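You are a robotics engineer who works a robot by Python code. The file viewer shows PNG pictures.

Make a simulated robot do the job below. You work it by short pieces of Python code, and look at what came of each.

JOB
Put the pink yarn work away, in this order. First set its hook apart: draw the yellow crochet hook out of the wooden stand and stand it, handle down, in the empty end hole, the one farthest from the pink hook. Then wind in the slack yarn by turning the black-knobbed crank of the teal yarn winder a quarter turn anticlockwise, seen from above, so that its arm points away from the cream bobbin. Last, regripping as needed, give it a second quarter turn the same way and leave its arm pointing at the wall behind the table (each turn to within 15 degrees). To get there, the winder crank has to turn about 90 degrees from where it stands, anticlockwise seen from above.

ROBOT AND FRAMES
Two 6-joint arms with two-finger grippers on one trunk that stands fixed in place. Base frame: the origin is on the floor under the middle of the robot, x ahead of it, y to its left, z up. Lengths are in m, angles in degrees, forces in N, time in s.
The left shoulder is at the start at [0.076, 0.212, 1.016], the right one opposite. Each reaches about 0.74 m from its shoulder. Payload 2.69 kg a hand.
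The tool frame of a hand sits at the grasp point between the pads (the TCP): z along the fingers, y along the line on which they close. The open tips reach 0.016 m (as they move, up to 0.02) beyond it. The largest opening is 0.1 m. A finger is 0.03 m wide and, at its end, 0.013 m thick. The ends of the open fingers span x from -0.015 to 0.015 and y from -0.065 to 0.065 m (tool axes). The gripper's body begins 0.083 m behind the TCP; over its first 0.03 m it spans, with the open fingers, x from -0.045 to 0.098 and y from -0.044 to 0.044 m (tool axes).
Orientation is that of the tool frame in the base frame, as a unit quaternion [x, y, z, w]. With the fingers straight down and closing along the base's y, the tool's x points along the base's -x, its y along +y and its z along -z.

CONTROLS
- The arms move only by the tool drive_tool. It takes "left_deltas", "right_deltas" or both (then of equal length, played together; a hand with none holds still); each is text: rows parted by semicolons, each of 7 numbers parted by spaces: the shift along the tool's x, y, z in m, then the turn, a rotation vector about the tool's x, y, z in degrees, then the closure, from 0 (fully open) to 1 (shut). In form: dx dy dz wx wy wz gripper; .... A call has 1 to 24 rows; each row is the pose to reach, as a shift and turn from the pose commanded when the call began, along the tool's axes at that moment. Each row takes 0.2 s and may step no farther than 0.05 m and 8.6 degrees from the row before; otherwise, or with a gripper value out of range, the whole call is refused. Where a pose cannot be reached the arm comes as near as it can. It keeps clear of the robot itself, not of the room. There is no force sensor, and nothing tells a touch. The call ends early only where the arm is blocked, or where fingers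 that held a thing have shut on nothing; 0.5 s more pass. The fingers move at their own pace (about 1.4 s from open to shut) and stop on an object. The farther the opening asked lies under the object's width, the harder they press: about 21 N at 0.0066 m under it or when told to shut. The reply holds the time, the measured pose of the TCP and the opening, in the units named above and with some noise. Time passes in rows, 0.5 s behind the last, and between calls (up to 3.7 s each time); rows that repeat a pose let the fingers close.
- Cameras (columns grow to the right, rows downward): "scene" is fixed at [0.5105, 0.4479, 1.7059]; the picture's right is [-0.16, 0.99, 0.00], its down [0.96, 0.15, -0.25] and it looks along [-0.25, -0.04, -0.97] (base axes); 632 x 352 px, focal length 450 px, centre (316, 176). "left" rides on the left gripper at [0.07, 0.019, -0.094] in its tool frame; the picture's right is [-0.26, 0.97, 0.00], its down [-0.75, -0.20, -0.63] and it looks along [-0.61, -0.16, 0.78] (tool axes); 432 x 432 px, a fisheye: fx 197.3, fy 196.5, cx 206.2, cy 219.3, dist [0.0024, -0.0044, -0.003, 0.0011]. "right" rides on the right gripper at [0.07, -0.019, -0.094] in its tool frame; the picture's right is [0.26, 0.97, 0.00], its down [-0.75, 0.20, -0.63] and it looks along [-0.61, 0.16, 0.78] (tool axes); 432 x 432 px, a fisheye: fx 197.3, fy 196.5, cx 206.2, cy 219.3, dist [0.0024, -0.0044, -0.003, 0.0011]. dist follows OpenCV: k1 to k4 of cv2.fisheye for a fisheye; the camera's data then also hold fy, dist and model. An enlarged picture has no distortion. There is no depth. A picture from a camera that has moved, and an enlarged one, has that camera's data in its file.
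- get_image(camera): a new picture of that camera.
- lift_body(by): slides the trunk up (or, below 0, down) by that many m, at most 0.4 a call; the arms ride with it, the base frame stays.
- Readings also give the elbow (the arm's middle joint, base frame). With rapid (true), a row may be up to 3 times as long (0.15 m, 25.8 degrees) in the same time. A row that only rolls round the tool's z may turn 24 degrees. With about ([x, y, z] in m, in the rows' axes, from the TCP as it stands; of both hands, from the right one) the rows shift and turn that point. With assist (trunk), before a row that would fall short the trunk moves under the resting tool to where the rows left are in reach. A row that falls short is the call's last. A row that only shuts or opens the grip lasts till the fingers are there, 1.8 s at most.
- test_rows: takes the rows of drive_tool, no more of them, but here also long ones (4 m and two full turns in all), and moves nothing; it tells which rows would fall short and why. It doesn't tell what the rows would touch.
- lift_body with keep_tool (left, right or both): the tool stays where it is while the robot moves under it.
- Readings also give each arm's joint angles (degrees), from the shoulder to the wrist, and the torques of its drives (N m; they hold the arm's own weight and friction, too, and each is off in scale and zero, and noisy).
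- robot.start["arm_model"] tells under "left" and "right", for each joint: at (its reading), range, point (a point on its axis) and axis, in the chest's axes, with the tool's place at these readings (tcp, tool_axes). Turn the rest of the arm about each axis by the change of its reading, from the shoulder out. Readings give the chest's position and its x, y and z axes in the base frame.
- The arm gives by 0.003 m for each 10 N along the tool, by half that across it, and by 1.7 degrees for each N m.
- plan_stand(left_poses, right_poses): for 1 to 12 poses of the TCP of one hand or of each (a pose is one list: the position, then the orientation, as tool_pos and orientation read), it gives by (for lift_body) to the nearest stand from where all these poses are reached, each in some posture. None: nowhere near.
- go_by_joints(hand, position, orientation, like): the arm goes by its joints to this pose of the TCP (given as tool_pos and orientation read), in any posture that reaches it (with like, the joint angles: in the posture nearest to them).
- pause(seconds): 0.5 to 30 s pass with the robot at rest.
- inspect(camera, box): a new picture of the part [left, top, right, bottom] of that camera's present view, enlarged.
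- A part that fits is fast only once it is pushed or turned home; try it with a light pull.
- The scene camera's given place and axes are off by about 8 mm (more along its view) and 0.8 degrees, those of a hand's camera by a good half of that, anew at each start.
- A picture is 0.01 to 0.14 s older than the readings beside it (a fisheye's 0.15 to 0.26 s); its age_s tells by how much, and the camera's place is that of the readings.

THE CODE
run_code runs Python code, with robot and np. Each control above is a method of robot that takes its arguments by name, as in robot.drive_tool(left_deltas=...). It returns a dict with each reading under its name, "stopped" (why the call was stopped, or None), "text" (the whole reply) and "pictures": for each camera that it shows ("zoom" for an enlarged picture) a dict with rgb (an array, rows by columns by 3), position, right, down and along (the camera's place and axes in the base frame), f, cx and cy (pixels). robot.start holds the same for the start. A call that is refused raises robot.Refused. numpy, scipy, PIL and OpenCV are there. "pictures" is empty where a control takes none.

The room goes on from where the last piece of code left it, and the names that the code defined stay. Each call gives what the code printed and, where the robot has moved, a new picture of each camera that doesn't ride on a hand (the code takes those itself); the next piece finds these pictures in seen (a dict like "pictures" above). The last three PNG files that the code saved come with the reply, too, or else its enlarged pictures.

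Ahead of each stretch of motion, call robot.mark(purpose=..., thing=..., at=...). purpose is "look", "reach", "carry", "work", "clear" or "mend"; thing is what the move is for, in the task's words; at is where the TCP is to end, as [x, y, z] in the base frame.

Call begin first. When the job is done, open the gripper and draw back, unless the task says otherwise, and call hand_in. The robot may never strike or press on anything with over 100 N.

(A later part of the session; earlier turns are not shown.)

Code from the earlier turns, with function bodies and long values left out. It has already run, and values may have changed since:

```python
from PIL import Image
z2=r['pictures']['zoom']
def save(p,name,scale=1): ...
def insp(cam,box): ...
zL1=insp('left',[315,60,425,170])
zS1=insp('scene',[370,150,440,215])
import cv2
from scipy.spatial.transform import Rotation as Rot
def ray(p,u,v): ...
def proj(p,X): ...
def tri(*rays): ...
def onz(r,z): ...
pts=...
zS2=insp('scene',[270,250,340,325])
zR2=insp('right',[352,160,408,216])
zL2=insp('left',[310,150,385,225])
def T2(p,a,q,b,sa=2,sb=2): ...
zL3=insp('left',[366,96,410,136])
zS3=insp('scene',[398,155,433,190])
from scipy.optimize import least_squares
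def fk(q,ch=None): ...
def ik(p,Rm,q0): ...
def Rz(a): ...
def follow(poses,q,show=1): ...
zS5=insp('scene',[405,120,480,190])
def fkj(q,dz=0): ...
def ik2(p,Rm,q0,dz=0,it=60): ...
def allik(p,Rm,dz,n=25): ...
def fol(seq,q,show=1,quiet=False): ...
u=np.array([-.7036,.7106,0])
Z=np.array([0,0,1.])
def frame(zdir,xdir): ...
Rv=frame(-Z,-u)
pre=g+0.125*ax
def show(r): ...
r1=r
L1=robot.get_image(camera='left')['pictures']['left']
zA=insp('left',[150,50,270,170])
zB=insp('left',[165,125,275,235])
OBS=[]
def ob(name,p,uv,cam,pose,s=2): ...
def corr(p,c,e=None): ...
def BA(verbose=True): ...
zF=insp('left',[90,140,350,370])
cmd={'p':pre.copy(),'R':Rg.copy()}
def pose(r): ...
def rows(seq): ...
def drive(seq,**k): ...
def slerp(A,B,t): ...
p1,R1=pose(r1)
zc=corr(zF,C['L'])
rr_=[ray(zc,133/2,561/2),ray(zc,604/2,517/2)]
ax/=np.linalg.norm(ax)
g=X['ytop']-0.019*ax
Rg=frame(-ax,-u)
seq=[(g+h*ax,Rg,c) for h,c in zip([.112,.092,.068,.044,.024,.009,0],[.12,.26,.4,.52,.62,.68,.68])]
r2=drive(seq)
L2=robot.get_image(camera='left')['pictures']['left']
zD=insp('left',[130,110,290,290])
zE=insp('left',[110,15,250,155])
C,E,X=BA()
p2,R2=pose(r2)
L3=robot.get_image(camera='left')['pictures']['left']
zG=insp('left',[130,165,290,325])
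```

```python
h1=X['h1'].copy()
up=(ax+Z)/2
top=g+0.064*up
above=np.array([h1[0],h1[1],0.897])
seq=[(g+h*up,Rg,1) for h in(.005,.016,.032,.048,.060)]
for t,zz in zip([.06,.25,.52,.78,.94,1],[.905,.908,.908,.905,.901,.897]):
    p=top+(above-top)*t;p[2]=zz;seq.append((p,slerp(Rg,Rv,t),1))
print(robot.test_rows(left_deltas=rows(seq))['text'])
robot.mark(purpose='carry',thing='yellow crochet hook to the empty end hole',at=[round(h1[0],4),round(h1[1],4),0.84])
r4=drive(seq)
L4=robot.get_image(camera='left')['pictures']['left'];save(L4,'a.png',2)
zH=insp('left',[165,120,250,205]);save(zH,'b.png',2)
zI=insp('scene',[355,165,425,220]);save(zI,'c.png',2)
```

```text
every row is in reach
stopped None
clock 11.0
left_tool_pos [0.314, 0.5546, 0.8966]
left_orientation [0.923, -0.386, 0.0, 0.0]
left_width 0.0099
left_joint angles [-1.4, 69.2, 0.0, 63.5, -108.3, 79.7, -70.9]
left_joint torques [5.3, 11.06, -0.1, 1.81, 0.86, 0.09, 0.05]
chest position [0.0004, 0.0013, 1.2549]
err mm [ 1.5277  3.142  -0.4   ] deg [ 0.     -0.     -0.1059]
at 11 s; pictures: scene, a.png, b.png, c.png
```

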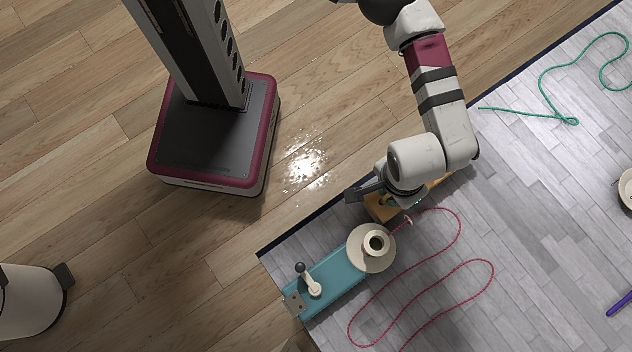

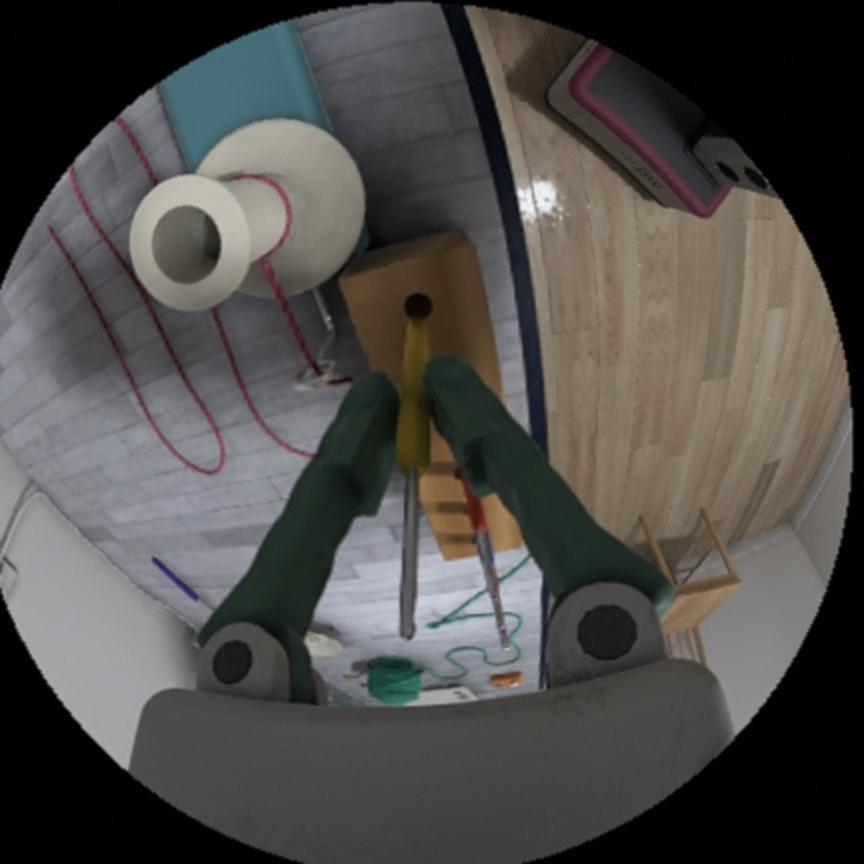

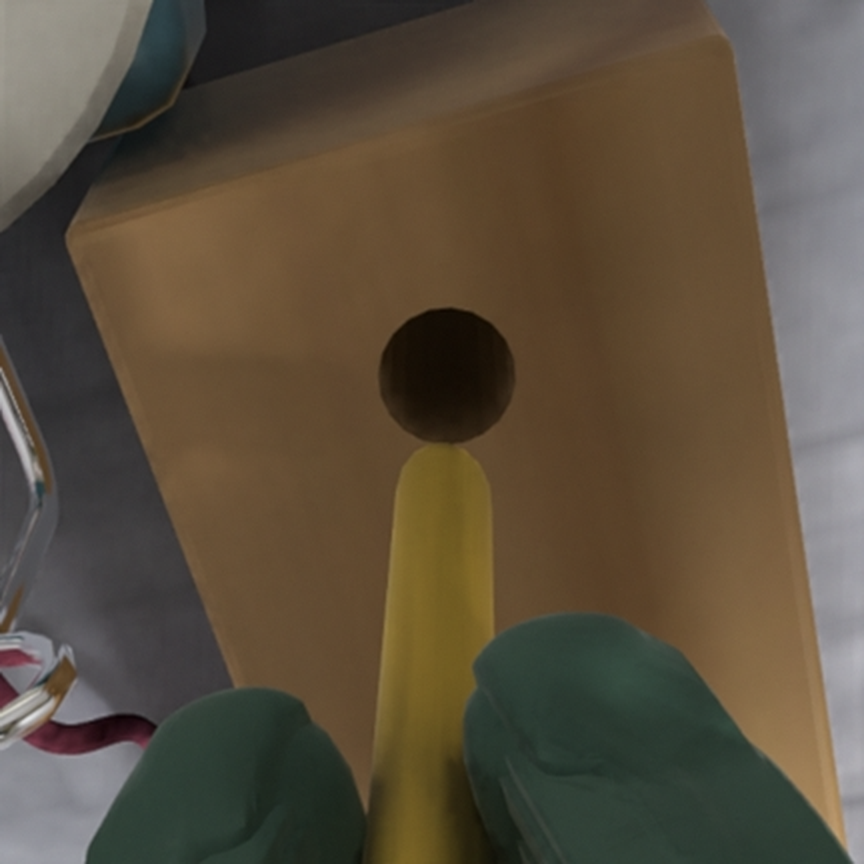

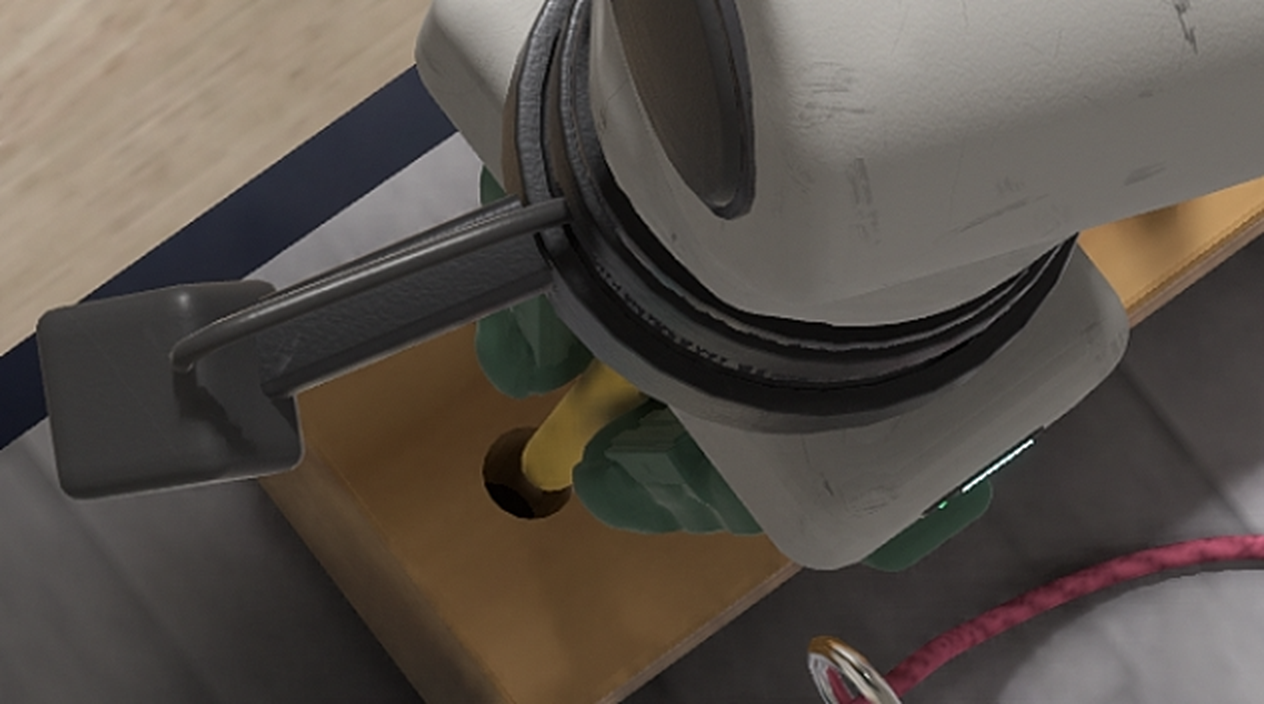

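```python
ob('h1',zH,(447,375),'L','l4');ob('bob',L4,(186,244),'L','l4');ob('c3',zH,(730,35),'L','l4')
C,E,X=BA(False);print(X['h1'],X['h3'],X['ytip'],E['l4'])
cH=corr(zH,C['L'],E['l4']);cI=corr(zI,C['S'],E['s'])
p4,R4=pose(r4)
print('hole',onz(ray(cH,447/2,375/2),X['h1'][2]),onz(ray(cI,528/2,472/2),X['h1'][2]))
ra,rb=ray(cH,443.5/2,491/2),ray(cI,552/2,463/2)
print(tri(ra,rb))
for z in(.81,.814,.818,.822,.826):
    a,b=onz(ra,z),onz(rb,z);print(z,(a-X['h1'])*1000,(b-X['h1'])*1000,R4.T@(a-p4)*1000)
print(r4['text'])
print(zH['position'], R4.T@(zH['position']-p4), R2.T@(zD['position']-p2))
for r_ in (r1,r2,r4): print(fkj(np.array(r_['left_joint angles']),.2395)[0]-np.array(r_['left_tool_pos']))
```

```text
[0.3141 0.5521 0.8   ] [0.2565 0.6099 0.8001] [0.2548 0.599  0.9008] [ 0.0005  0.0014  0.0003 -0.0035  0.0012  0.0006]
hole [0.3143 0.5519 0.8   ] [0.3138 0.5521 0.8   ]
(array([0.3167, 0.5521, 0.8309]), [0.0019, 0.0019])
0.81 [-3.9518  7.781  10.0322] [-0.0991  2.4176 10.0322] [-6.4897 -0.9787 86.6   ]
0.814 [-3.07    6.3254 14.0322] [ 0.7971  1.9367 14.0322] [-4.8343 -0.5842 82.6   ]
0.818 [-2.1883  4.8699 18.0322] [ 1.6933  1.4558 18.0322] [-3.1788 -0.1898 78.6   ]
0.822 [-1.3065  3.4143 22.0322] [ 2.5894  0.9749 22.0322] [-1.5234  0.2047 74.6   ]
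0.826 [-0.4248  1.9588 26.0322] [ 3.4856  0.494  26.0322] [ 0.1321  0.5992 70.6   ]
clock: 11.0
left_tool_pos: [0.314, 0.5546, 0.8966]
left_orientation: [0.923, -0.386, 0.0, 0.0]
left_width: 0.0099
left_joint angles: [-1.4, 69.2, 0.0, 63.5, -108.3, 79.7, -70.9]
left_joint torques: [5.3, 11.06, -0.1, 1.81, 0.86, 0.09, 0.05]
left_elbow: [0.0931, 0.4838, 1.1544]
right_tool_pos: [0.5327, 0.0304, 1.2322]
right_orientation: [0.001, 1.0, 0.001, 0.0]
right_width: 0.0998
right_joint angles: [107.5, 3.0, 0.0, 13.7, -156.9, 114.6, -155.6]
right_joint torques: [14.48, 5.64, 0.5, 3.89, 0.8, -0.02, -0.1]
right_elbow: [0.347, -0.1051, 1.3619]
left joints allow a turn about the tool's z of: [100.0, -240.0]
trunk travel left (down, up): [-0.813, 0.127]
chest position: [0.0004, 0.0013, 1.2549]
chest axes: [[1.0, -0.0001, -0.0003], [0.0001, 1.0, -0.0003], [0.0003, 0.0003, 1.0]]
[0.3503 0.4893 0.9902] [ 0.072   0.02   -0.0936] [ 0.0716  0.0182 -0.0931]
[0.0005 0.0017 0.0002]
[ 0.0005  0.0014 -0.0001]
[-0.001  -0.0007  0.0001]
at 11 s; pictures: none, as the robot has not moved
```

```python
rr=robot.inspect(camera='left',box=[165,120,250,205]);zH2=rr['pictures']['zoom'];print(rr['text'],rr.keys())
zI2=insp('scene',[368,186,402,216])
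print(L4['position'],zH['position'],zH2['position'],zH['along'],zH2['along'])
save(zH2,'a.png',2);save(zI2,'b.png',2)
R1_=robot.get_image(camera='right')['pictures']['right'];save(R1_,'c.png',2);print(proj(R1_,X['h1']))
```

```text
4.46 times; it has an f, cx and cy of its own dict_keys(['stopped', 'text', '4.46 times; it has an f, cx and cy of its own', 'pictures'])
[0.3503 0.4893 0.9902] [0.3503 0.4893 0.9902] [0.3503 0.4893 0.9902] [-0.3119  0.5488 -0.7756] [-0.3119  0.5488 -0.7756]
[377.1386 118.0607]
at 11 s; pictures: a.png, b.png, c.png
```

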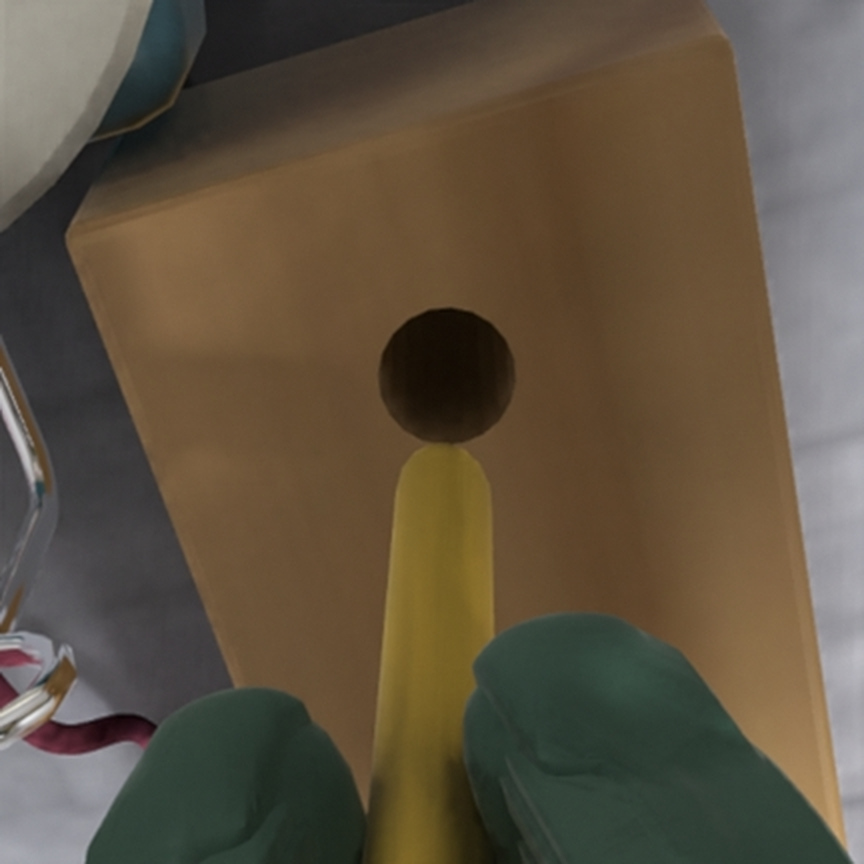

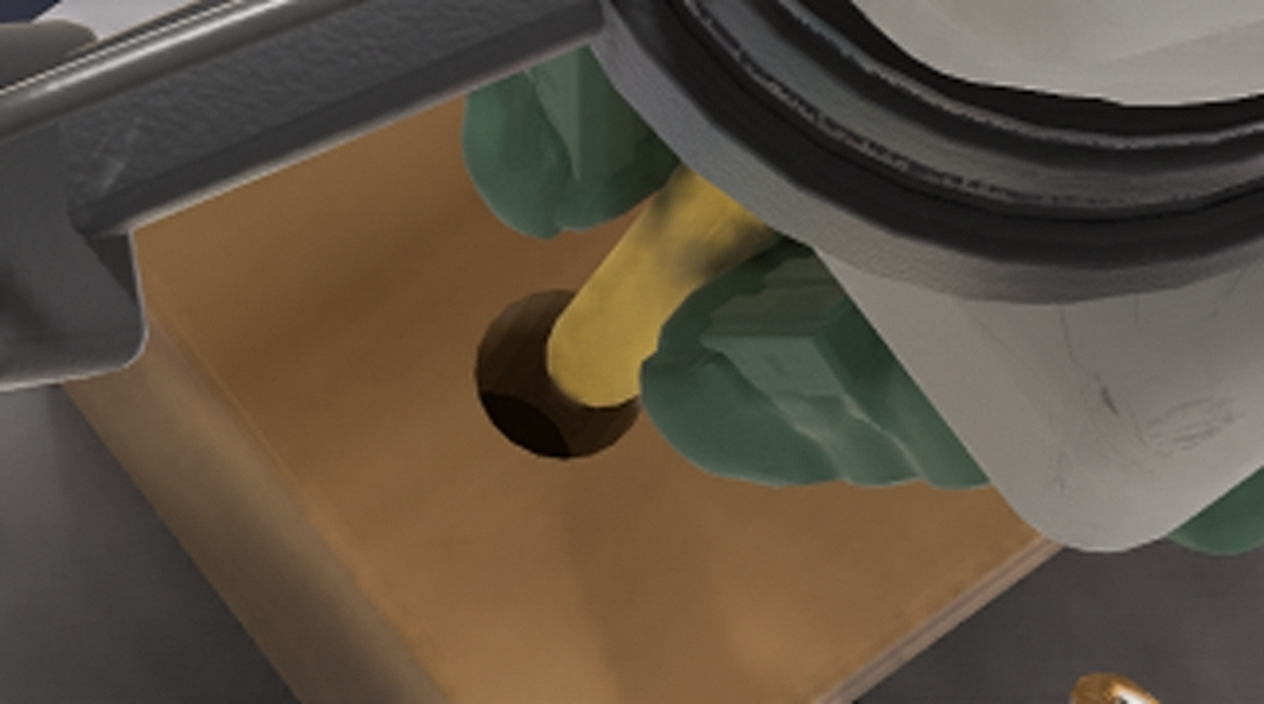

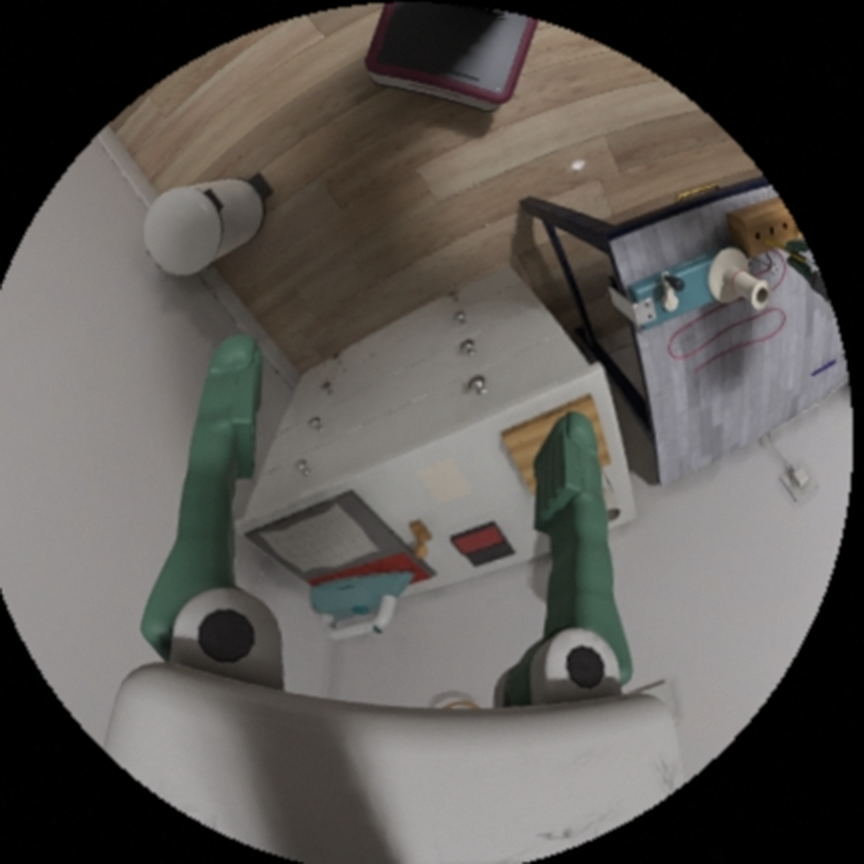

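```python
zJ=insp('right',[368,104,404,140]);save(zJ,'a.png',2)
im=Image.fromarray(zJ['rgb']);c=proj(zJ,X['h1']);print(c,zJ['f'],zJ['age_s'],zH['age_s'],zI2['age_s'])
x0,y0=int(c[0])-40,int(c[1])-50;print(x0,y0)
im.crop((x0,y0,x0+140,y0+120)).resize((140*7,120*7),Image.BICUBIC).save('b.png')
zK=insp('right',[300,110,360,170]);save(zK,'c.png',2)
```

```text
[220.1251 365.0444] 275.3 0.2 0.241 0.038
180 315
at 11 s; pictures: a.png, b.png, c.png
```

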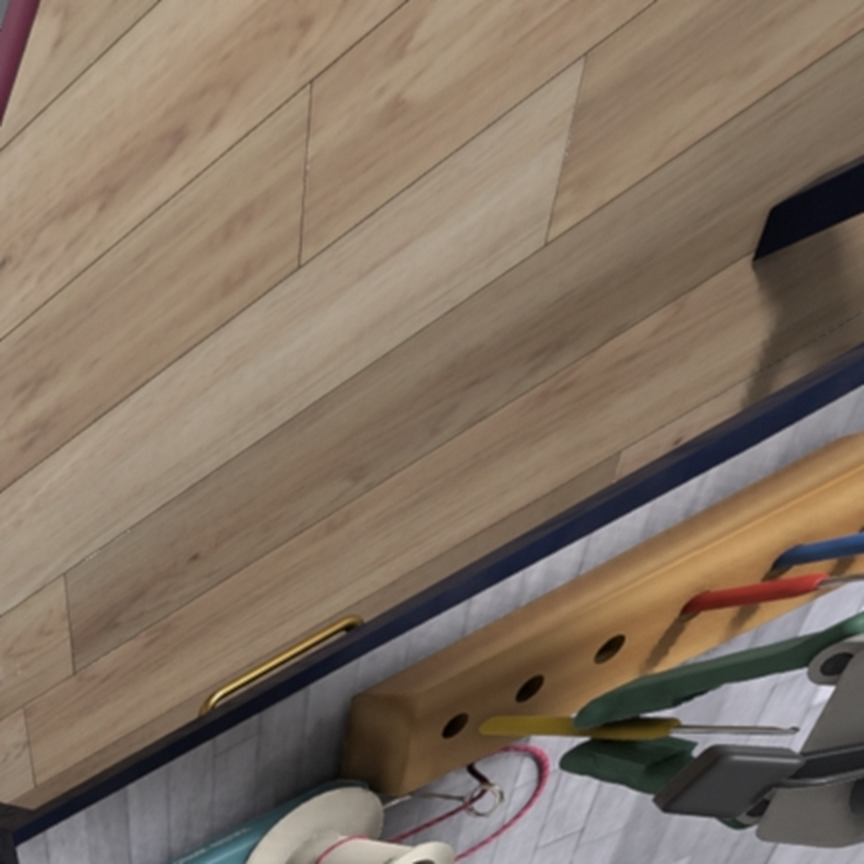

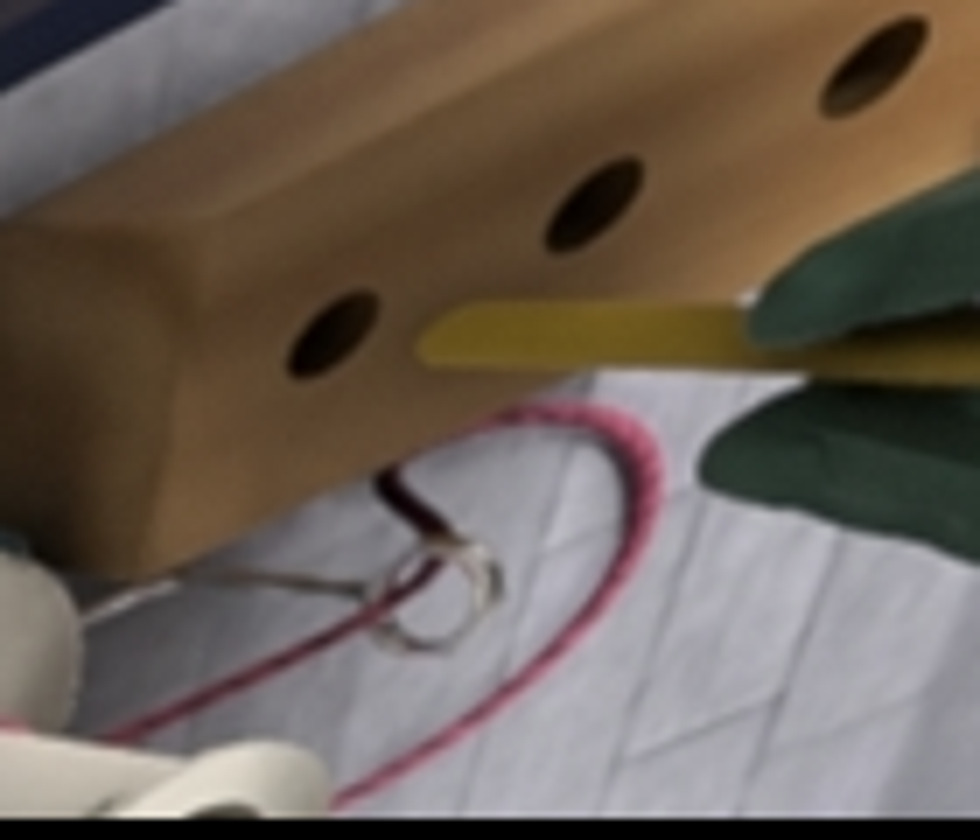

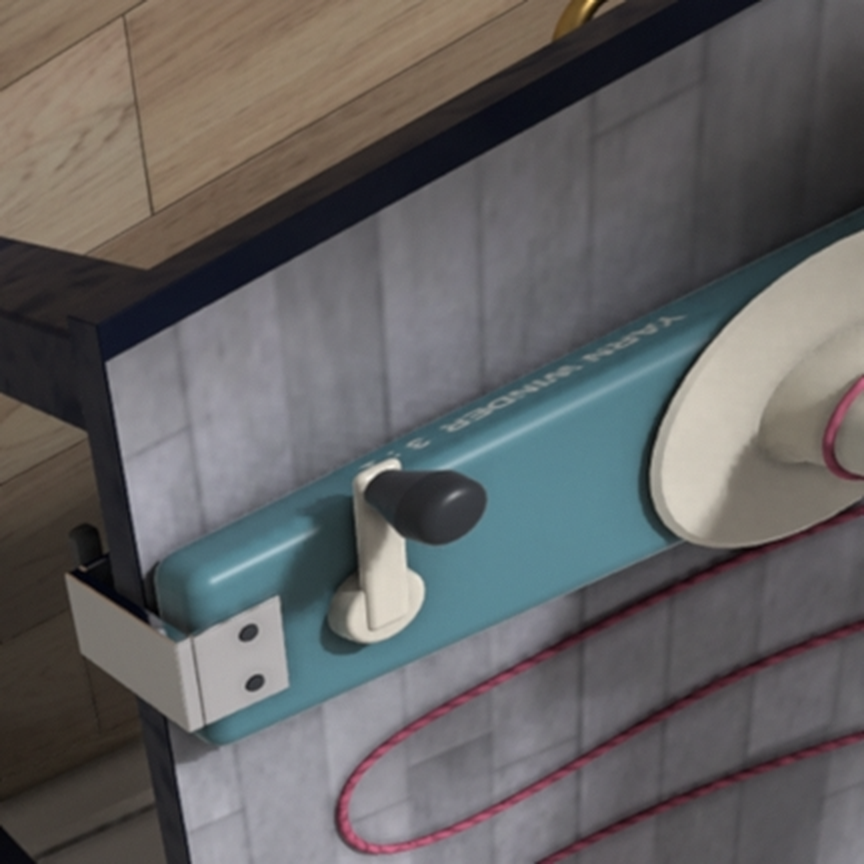

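```python
def cj(a): return (180+a[0]/7,315+a[1]/7)
ob('h1',zJ,cj((333,335)),'R','r1',1);ob('h2',zJ,cj((594,205)),'R','r1',1);ob('h3',zJ,cj((874,66)),'R','r1',1)
ob('screw1',zK,(248,633),'R','r1');ob('screw2',zK,(254,682),'R','r1');ob('mat',zK,(104,361),'R','r1');ob('tablecorner',zK,(99,322),'R','r1');ob('hub',zK,(383,606),'R','r1');ob('knobc',zK,(446,508),'R','r1')
C,E,X=BA()
H=X['h1']
def rel(p,uvh,uv):
    o,d=ray(p,*uvh);off=H-(o+d*((H-o)@d));o2,d2=ray(p,*uv);return o2+off,d2
ra=rel(zH,(447/2,375/2),(443.5/2,490/2));rb=rel(zI2,(562/2,374/2),(600/2,354/2));rc=rel(zJ,cj((333,335)),cj((455,335)))
for q_ in((ra,rc),(rb,rc),(ra,rb,rc)):
    a,e=tri(*q_);print((a-H)*1000,e)
for dz in(.014,.017,.02,.023): print(dz,[((onz(q_,H[2]+dz)-H)*1000)[:2].round(1) for q_ in(ra,rb,rc)])
ta=ray(corr(L4,C['L'],E['l4']),407/2,631/2);tb=ray(corr(zJ,C['R'],E['r1']),793/2,731/2)
a,e=tri(ta,tb);print('tip',(a-H)*1000,e)
```

```text
S [-3.0212  2.2579 -0.4321] [ 0.0407  0.0525 -0.263 ]
L [-1.9439  2.1004  0.9748] [ 0.4041 -0.2756 -0.1905]
R [-2.8242  2.0797  0.6897] [ 0.0672 -0.2917 -0.1236]
bob [0.4072 0.5431 0.8718] [0.9 0.9 2.2]
btip [0.198  0.6554 0.9001] [1.  1.  2.2]
c1 [0.1783 0.7378 0.7999] [1.1 1.2 2.2]
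c2 [0.1285 0.6885 0.8   ] [1.1 1.1 2.3]
c3 [0.3065 0.5092 0.7996] [0.6 0.6 2.2]
corner [0.3071 0.5101 0.7494] [0.8 0.7 2.9]
h1 [0.3138 0.5516 0.8001] [0.7 0.7 2.1]
h2 [0.285  0.5807 0.8001] [0.7 0.7 2.2]
h3 [0.2565 0.6092 0.8001] [0.7 0.8 2.2]
h4 [0.2279 0.6378 0.8002] [0.8 0.9 2.2]
h5 [0.1993 0.6666 0.8002] [0.9 0.9 2.2]
hub [0.5061 0.4441 0.7921] [1.  1.1 2.3]
knobc [0.4712 0.4098 0.8317] [0.9 1.  2.1]
mat [0.4635 0.3177 0.7466] [1.  1.1 2.4]
rtip [0.2266 0.6266 0.9012] [0.8 0.8 2.1]
rtop [0.2265 0.6308 0.8546] [0.8 0.8 2.1]
screw1 [0.5281 0.406  0.7865] [1.  1.1 2.3]
screw2 [0.5438 0.4216 0.7862] [1.1 1.2 2.3]
tablecorner [0.4542 0.308  0.7463] [1.  1.  2.4]
ytip [0.2547 0.5983 0.9005] [0.7 0.7 2. ]
ytop [0.2547 0.6025 0.8541] [0.7 0.8 2.2]
rms 0.44114165483111045 [('h1', 'l4', [0.2, 1.2])]
[-1.6653  4.9373 18.1123] [0.0005, 0.0005]
[ 1.3541  0.337  22.1254] [0.0012, 0.0012]
[ 0.3904  1.6424 21.8357] [0.0024, 0.0024, 0.0008]
0.014 [array([-3.1,  6.4]), array([0.8, 1.4]), array([-2.4,  9.4])]
0.017 [array([-2.4,  5.3]), array([1.5, 1. ]), array([-1.5,  6.1])]
0.02 [array([-1.8,  4.2]), array([2.2, 0.7]), array([-0.6,  2.8])]
0.023 [array([-1.1,  3.1]), array([2.8, 0.3]), array([ 0.3, -0.4])]
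tip [  4.5235  -0.8937 163.6942] [0.0001, 0.0001]
at 11 s; pictures: none, as the robot has not moved
```

```python
r5=robot.pause(seconds=0.5);show(r5)
zH3=insp('left',[165,120,250,205]);zI3=insp('scene',[368,186,402,216]);zJ3=insp('right',[368,104,404,140])
print(zH3['position'],zH3['along'],zJ3['position'],zJ['position'],zJ3['cx'],zJ['cx'])
save(zH3,'a.png',2);save(zI3,'b.png',2)
Image.fromarray(zJ3['rgb']).crop((x0,y0,x0+140,y0+120)).resize((140*7,120*7),Image.BICUBIC).save('c.png')
```

```text
stopped None
clock 11.5
left_tool_pos [0.3139, 0.5545, 0.8969]
left_orientation [0.922, -0.387, 0.0, -0.001]
left_width 0.0099
left_joint angles [-1.5, 69.3, 0.0, 63.6, -108.2, 79.6, -70.9]
left_joint torques [4.48, 11.93, -0.1, 1.58, 0.89, 0.02, 0.01]
chest position [0.0003, 0.0012, 1.2549]
[0.3501 0.4891 0.9904] [-0.3107  0.5496 -0.7755] [0.4616 0.0107 1.3268] [0.4617 0.0108 1.3267] -158.5 -158.5
at 12 s; pictures: scene, a.png, b.png, c.png
```

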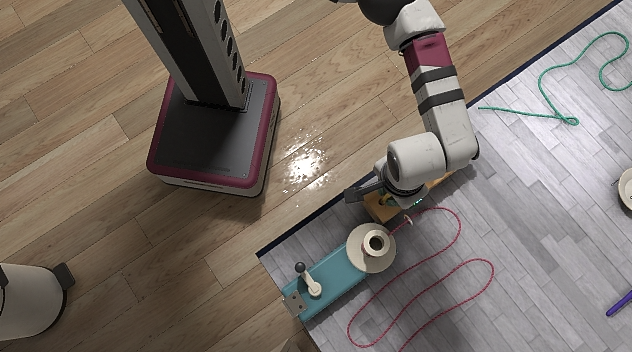

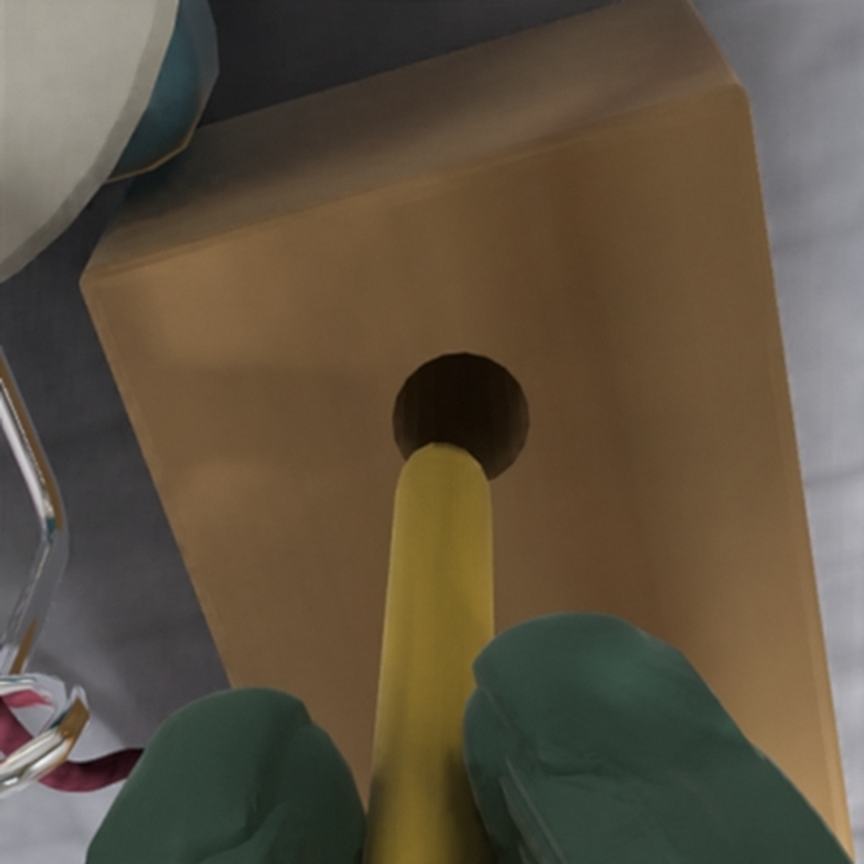

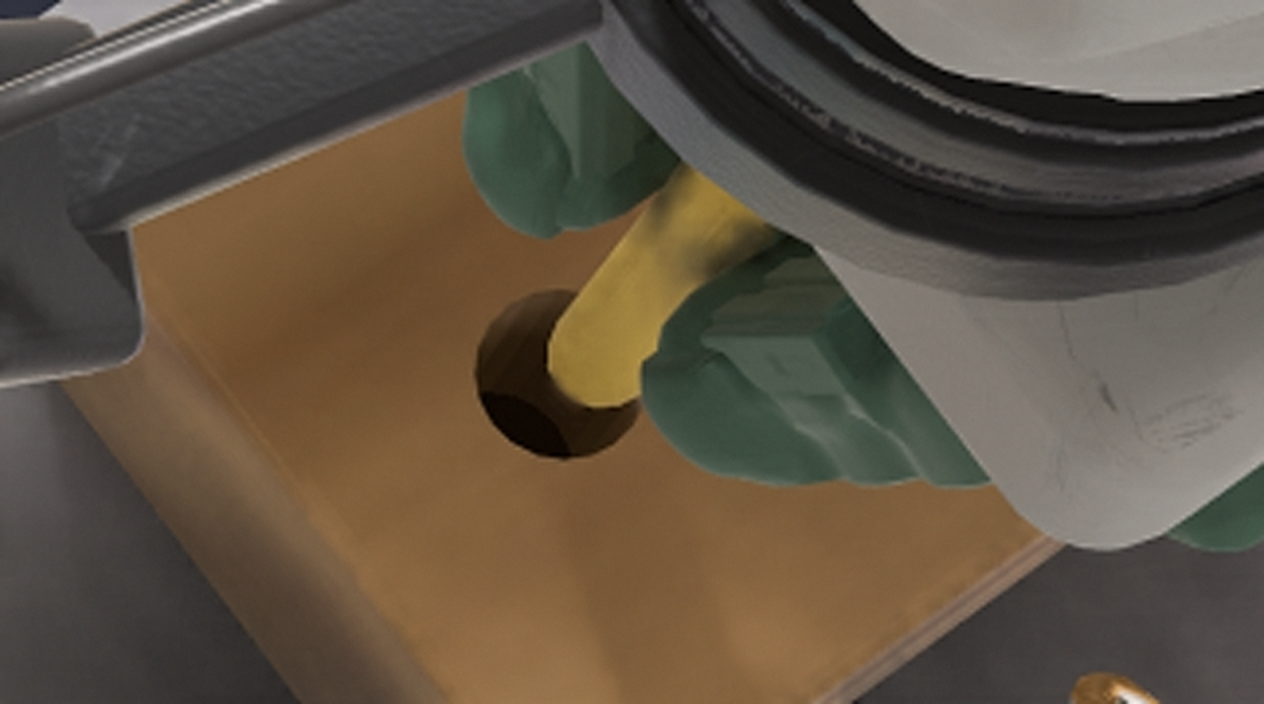

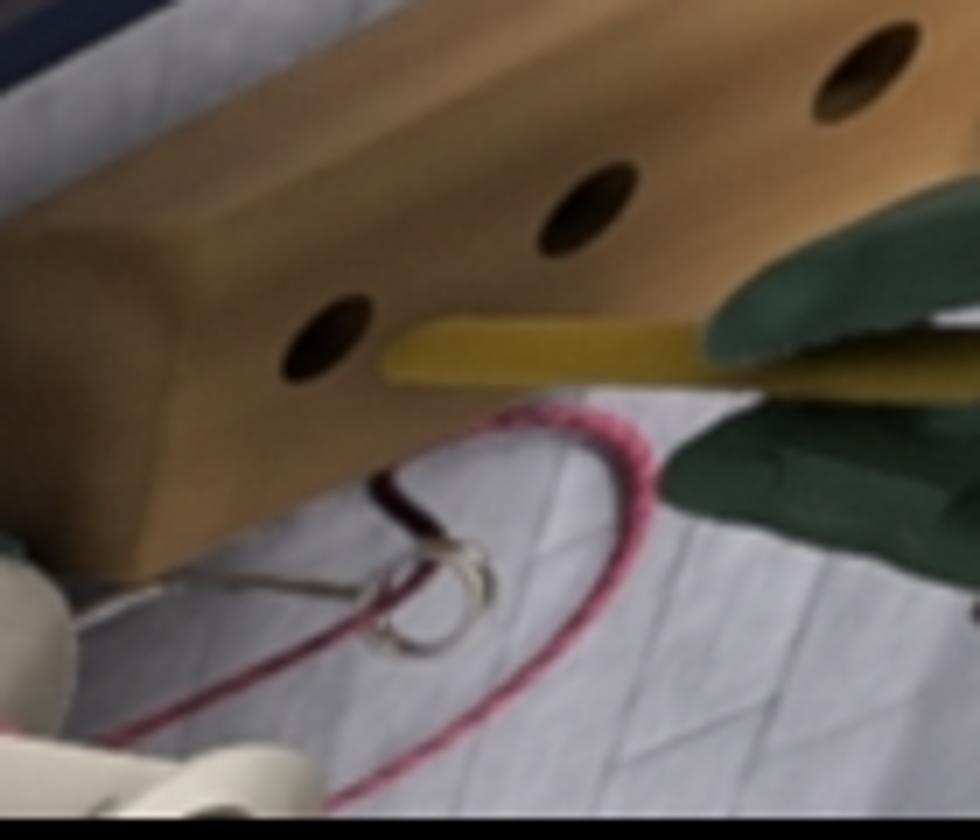

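```python
OBS[:]=[o for o in OBS if o[4]!='l4']
ob('h1',zH3,(461,419),'L','l5');ob('c3',zH3,(746,84),'L','l5')
C,E,X=BA(False);H=X['h1'];print(H,X['hub'],X['knobc'],E['l5'])
ra=rel(zH3,(461/2,419/2),(443.5/2,490/2));rb=rel(zI3,(562/2,374/2),(601/2,354/2));rc=rel(zJ3,cj((327,339)),cj((420,352)))
for q_ in((ra,rc),(rb,rc),(ra,rb,rc)):
    a,e=tri(*q_);print((a-H)*1000,e)
bot=a
p5,R5=pose(r5);print('bottom rel TCP',(bot-p5)*1000)
```

```text
[0.3122 0.5512 0.8015] [0.5035 0.4444 0.7924] [0.4689 0.4102 0.8318] [ 0.     -0.0001 -0.      0.0003  0.0001 -0.0001]
[ 1.8218  1.2131 18.4625] [0.0001, 0.0001]
[ 1.9384  0.8952 18.7566] [0.0001, 0.0001]
[ 1.8812  0.9818 18.7373] [0.0002, 0.0001, 0.0001]
bottom rel TCP [  0.1887  -2.272  -76.6672]
at 12 s; pictures: none, as the robot has not moved
```

```python
Image.fromarray(zJ3['rgb']).crop((300,330,420,400)).resize((120*8,70*8),Image.BICUBIC).save('c.png')
L5=robot.get_image(camera='left')['pictures']['left']
ta=ray(corr(L5,C['L']),407/2,631/2)
o,d=ta
for s_ in(.068,.072,.076,.08):
    t_=o+d*s_;print(s_,(t_-bot)*1000,(proj(zJ3,t_)-proj(zJ3,H)+np.array(cj((327,339)))-[300,330])*8)
```

```text
0.068 [  6.1591  -6.1944 143.3626] [666.5687 319.1983]
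0.072 [  4.401   -2.968  141.7817] [683.8545 310.5566]
0.076 [  2.643    0.2585 140.2008] [701.057  301.9564]
0.08 [  0.8849   3.4849 138.6199] [718.1769 293.3976]
at 12 s; pictures: c.png
```

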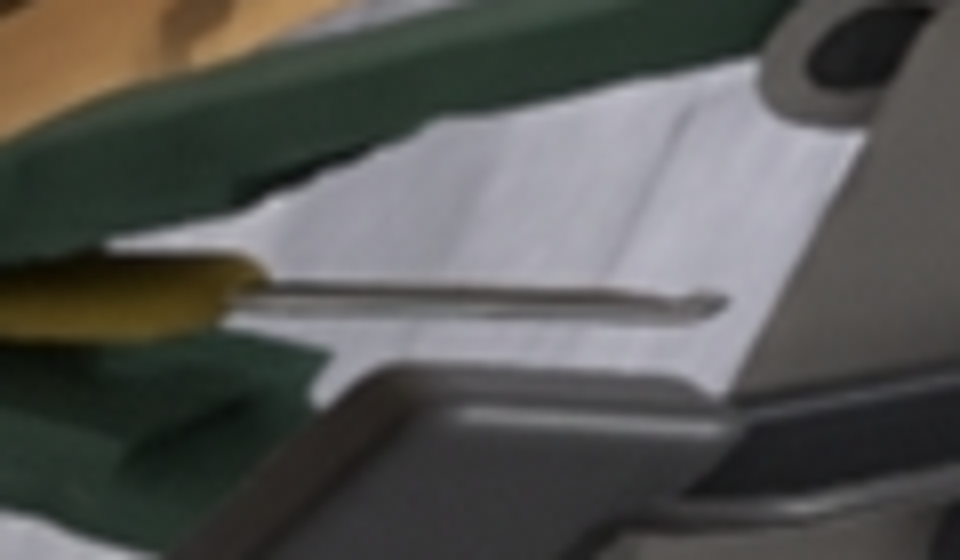

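```python
c0=cmd['p'].copy();off=np.array([-.0021,-.0010,0])
seq=[(c0+off*t-Z*h,Rv,1) for t,h in zip([.7,1,1,1,1.05,1.1,1.15,1.15,1.15],[.003,.008,.014,.021,.030,.040,.049,.055,.0572])]
r6=drive(seq)
zM=insp('left',[130,150,290,330]);save(zM,'a.png',2)
zN=insp('right',[368,104,404,140])
Image.fromarray(zN['rgb']).crop((170,280,370,432)).resize((200*5,152*5),Image.BICUBIC).save('c.png')
```

```text
stopped None
clock 13.6
left_tool_pos [0.3107, 0.5506, 0.8379]
left_orientation [0.922, -0.387, 0.0, -0.001]
left_width 0.0099
left_joint angles [0.6, 61.2, 0.0, 56.1, -115.0, 74.9, -75.7]
left_joint torques [4.31, 11.32, -0.11, 2.33, 0.96, -0.06, 0.03]
chest position [0.0005, 0.0013, 1.2549]
err mm [ 0.6427  0.292  -1.9   ] deg [ 0.1058 -0.0441 -0.2559]
at 14 s; pictures: scene, a.png, c.png
```

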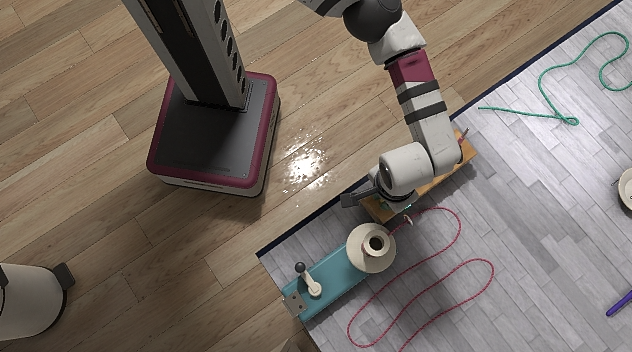

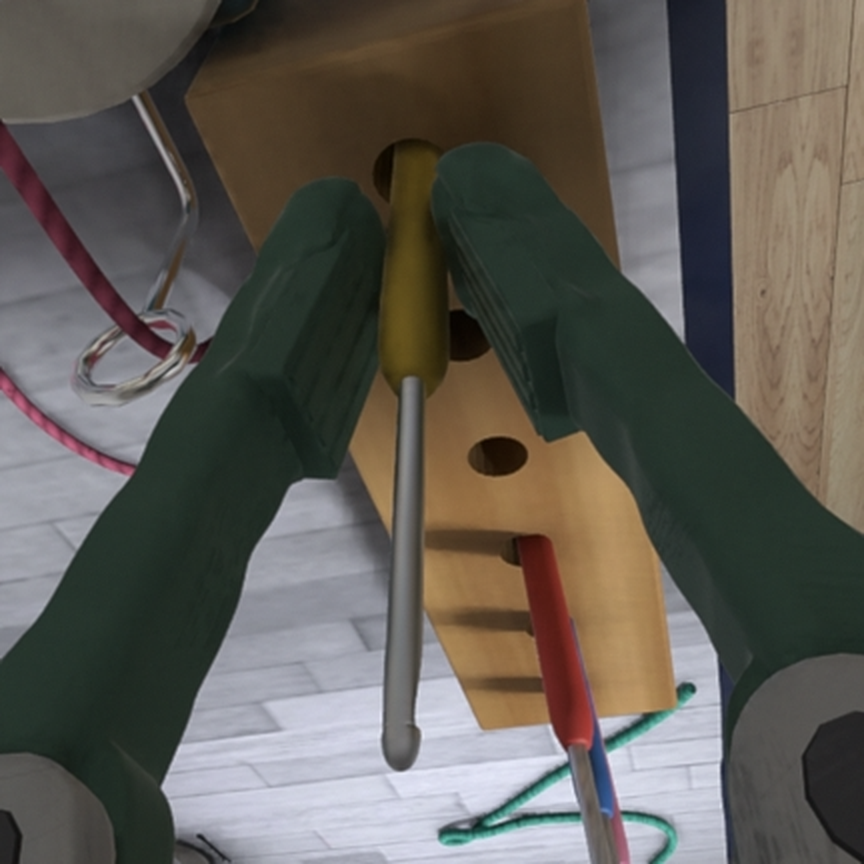

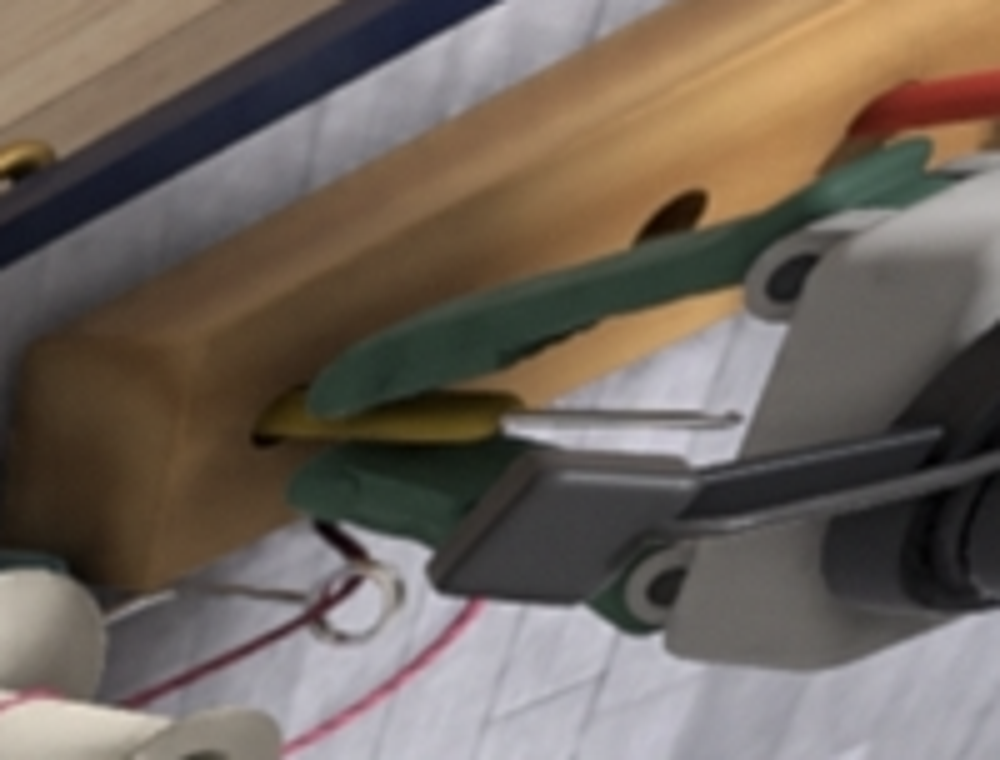

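```python
cS=corr(zS2,C['S'],E['s'])
hubc=X['hub'].copy();kn=X['knobc'].copy()
rad=kn-hubc;rad[2]=0;rk=np.linalg.norm(rad);er=rad/rk
print('radius',rk,'angle',np.degrees(np.arctan2(er[1],er[0]))%360,'bobbin dir',np.degrees(np.arctan2(*(X['bob']-hubc)[1::-1])))
Rk=frame(-Z+np.tan(np.radians(11))*er,er)
gk=np.array([kn[0],kn[1],0.830])-0.002*er
c0=cmd['p'].copy()
seqA=[(c0,Rv,.6)]+[(c0+Z*h,Rv,.6) for h in(.008,.028,.058,.088)]
a0=c0+Z*.088;a1=gk+Z*.155
ts=[.02,.10,.22,.36,.50,.64,.78,.90,.975,1];zs=[.950,.965,.975,.981,.985,.987,.987,.986,.985,.985]
tr=np.linspace(0,1,12)[1:]
ts=[.01,.07,.17,.29,.42,.55,.68,.80,.90,.97,1];zs=[.950,.965,.975,.981,.985,.987,.987,.987,.986,.985,.985]
seqB=[]
for t,zz,t2 in zip(ts,zs,tr):
    p=a0+(a1-a0)*t;p[2]=zz;seqB.append((p,slerp(Rv,Rk,t2),.6-.08*t2))
print(robot.test_rows(left_deltas=rows(seqA+seqB))['text'])
qq,w=fol([(p,R,.24) for p,R,c in seqA+seqB]+[(gk,Rk,.12)]+[(hubc+Rz(a)@(gk-hubc),Rz(a)@Rk,.12) for a in range(0,181,15)],np.array(r6['left_joint angles']),3);print(w)
```

```text
radius 0.04864305422596272 angle 224.54574021950955 bobbin dir 134.910576856274
every row is in reach
0 [0.31 0.55 0.84] 0.24 [   1.   61.   56. -115.   75.  -76.] e0.000 sv0.30 m40 det-1.27 elb [0.1  0.47 1.12]
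3 [0.31  0.55  0.898] 0.24 [  -3.   70.   65. -108.   79.  -70.] e0.000 sv0.31 m36 det-1.14 elb [0.09 0.48 1.15]
6 [0.321 0.541 0.965] 0.24 [ -2.  78.  70. -99.  86. -82.] e0.000 sv0.26 m29 det-0.94 elb [0.09 0.49 1.2 ]
9 [0.377 0.492 0.985] 0.24 [  16.   69.   68. -110.  100. -101.] e0.000 sv0.30 m15 det-1.18 elb [0.15 0.48 1.17]
12 [0.438 0.439 0.987] 0.24 [  32.   57.   61. -124.  110. -124.] e0.000 sv0.31 m5 det-1.39 elb [0.22 0.44 1.15]
15 [0.47  0.412 0.985] 0.24 [  42.   50.   51. -134.  112. -151.] e0.000 sv0.28 m3 det-1.38 elb [0.26 0.41 1.15]
18 [0.48  0.404 0.83 ] 0.12 [  40.   47.   47. -134.  105. -138.] e0.000 sv0.26 m10 det-1.40 elb [0.26 0.4  1.02]
21 [0.515 0.399 0.83 ] 0.12 [  42.   46.   44. -132.   96.  -94.] e0.000 sv0.25 m19 det-1.38 elb [0.27 0.39 1.02]
24 [0.544 0.421 0.83 ] 0.12 [  43.   46.   41. -135.   88.  -51.] e0.000 sv0.23 m27 det-1.30 elb [0.28 0.39 1.03]
27 [0.549 0.456 0.83 ] 0.12 [  44.   47.   40. -142.   84.   -7.] e0.000 sv0.23 m22 det-1.23 elb [0.28 0.4  1.03]
29 [0.537 0.477 0.83 ] 0.12 [  44.   48.   41. -147.   86.   23.] e0.000 sv0.23 m17 det-1.24 elb [0.27 0.4  1.03]
[np.float64(8.924650041018899e-05), np.float64(0.22617097569993166), np.float64(2.7836217185620313)]
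at 14 s; pictures: scene
```

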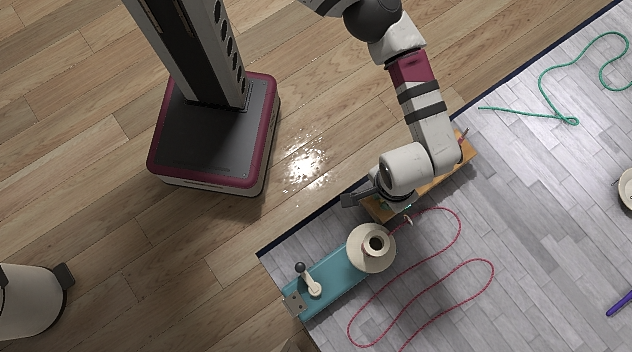

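```python
robot.mark(purpose='clear',thing='yellow crochet hook',at=a0.round(4).tolist())
r7=drive(seqA)
if r7['stopped'] is None:
    save(robot.get_image(camera='left')['pictures']['left'],'a.png',2)
    robot.mark(purpose='reach',thing='black knob of the yarn winder crank',at=gk.round(4).tolist())
    r8=drive(seqB)
    L8=robot.get_image(camera='left')['pictures']['left'];save(L8,'b.png',2)
    zO=insp('scene',[350,110,490,230]);save(zO,'c.png',2)
```

```text
stopped None
clock 15.7
left_tool_pos [0.3112, 0.5492, 0.9271]
left_orientation [0.922, -0.386, -0.001, -0.002]
left_width 0.0399
left_joint angles [-4.1, 74.5, 0.0, 68.7, -103.3, 80.6, -67.4]
left_joint torques [5.05, 11.01, -0.14, 1.0, 0.86, 0.09, -0.04]
chest position [0.0, 0.0008, 1.2549]
err mm [ 1.1427 -1.108  -0.7   ] deg [ 0.2558  0.0175 -0.1501]
stopped None
clock 18.4
left_tool_pos [0.4718, 0.4135, 0.9853]
left_orientation [-0.375, 0.922, -0.037, -0.09]
left_width 0.0486
left_joint angles [42.2, 49.8, 0.0, 50.0, -134.5, 112.0, -151.8]
left_joint torques [11.47, 7.48, -0.1, 3.59, 0.93, 0.22, 0.05]
chest position [0.0001, 0.0013, 1.2549]
err mm [1.5069 1.8508 0.3   ] deg [-0.1469  0.0904 -0.2762]
at 18 s; pictures: scene, a.png, b.png, c.png
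```

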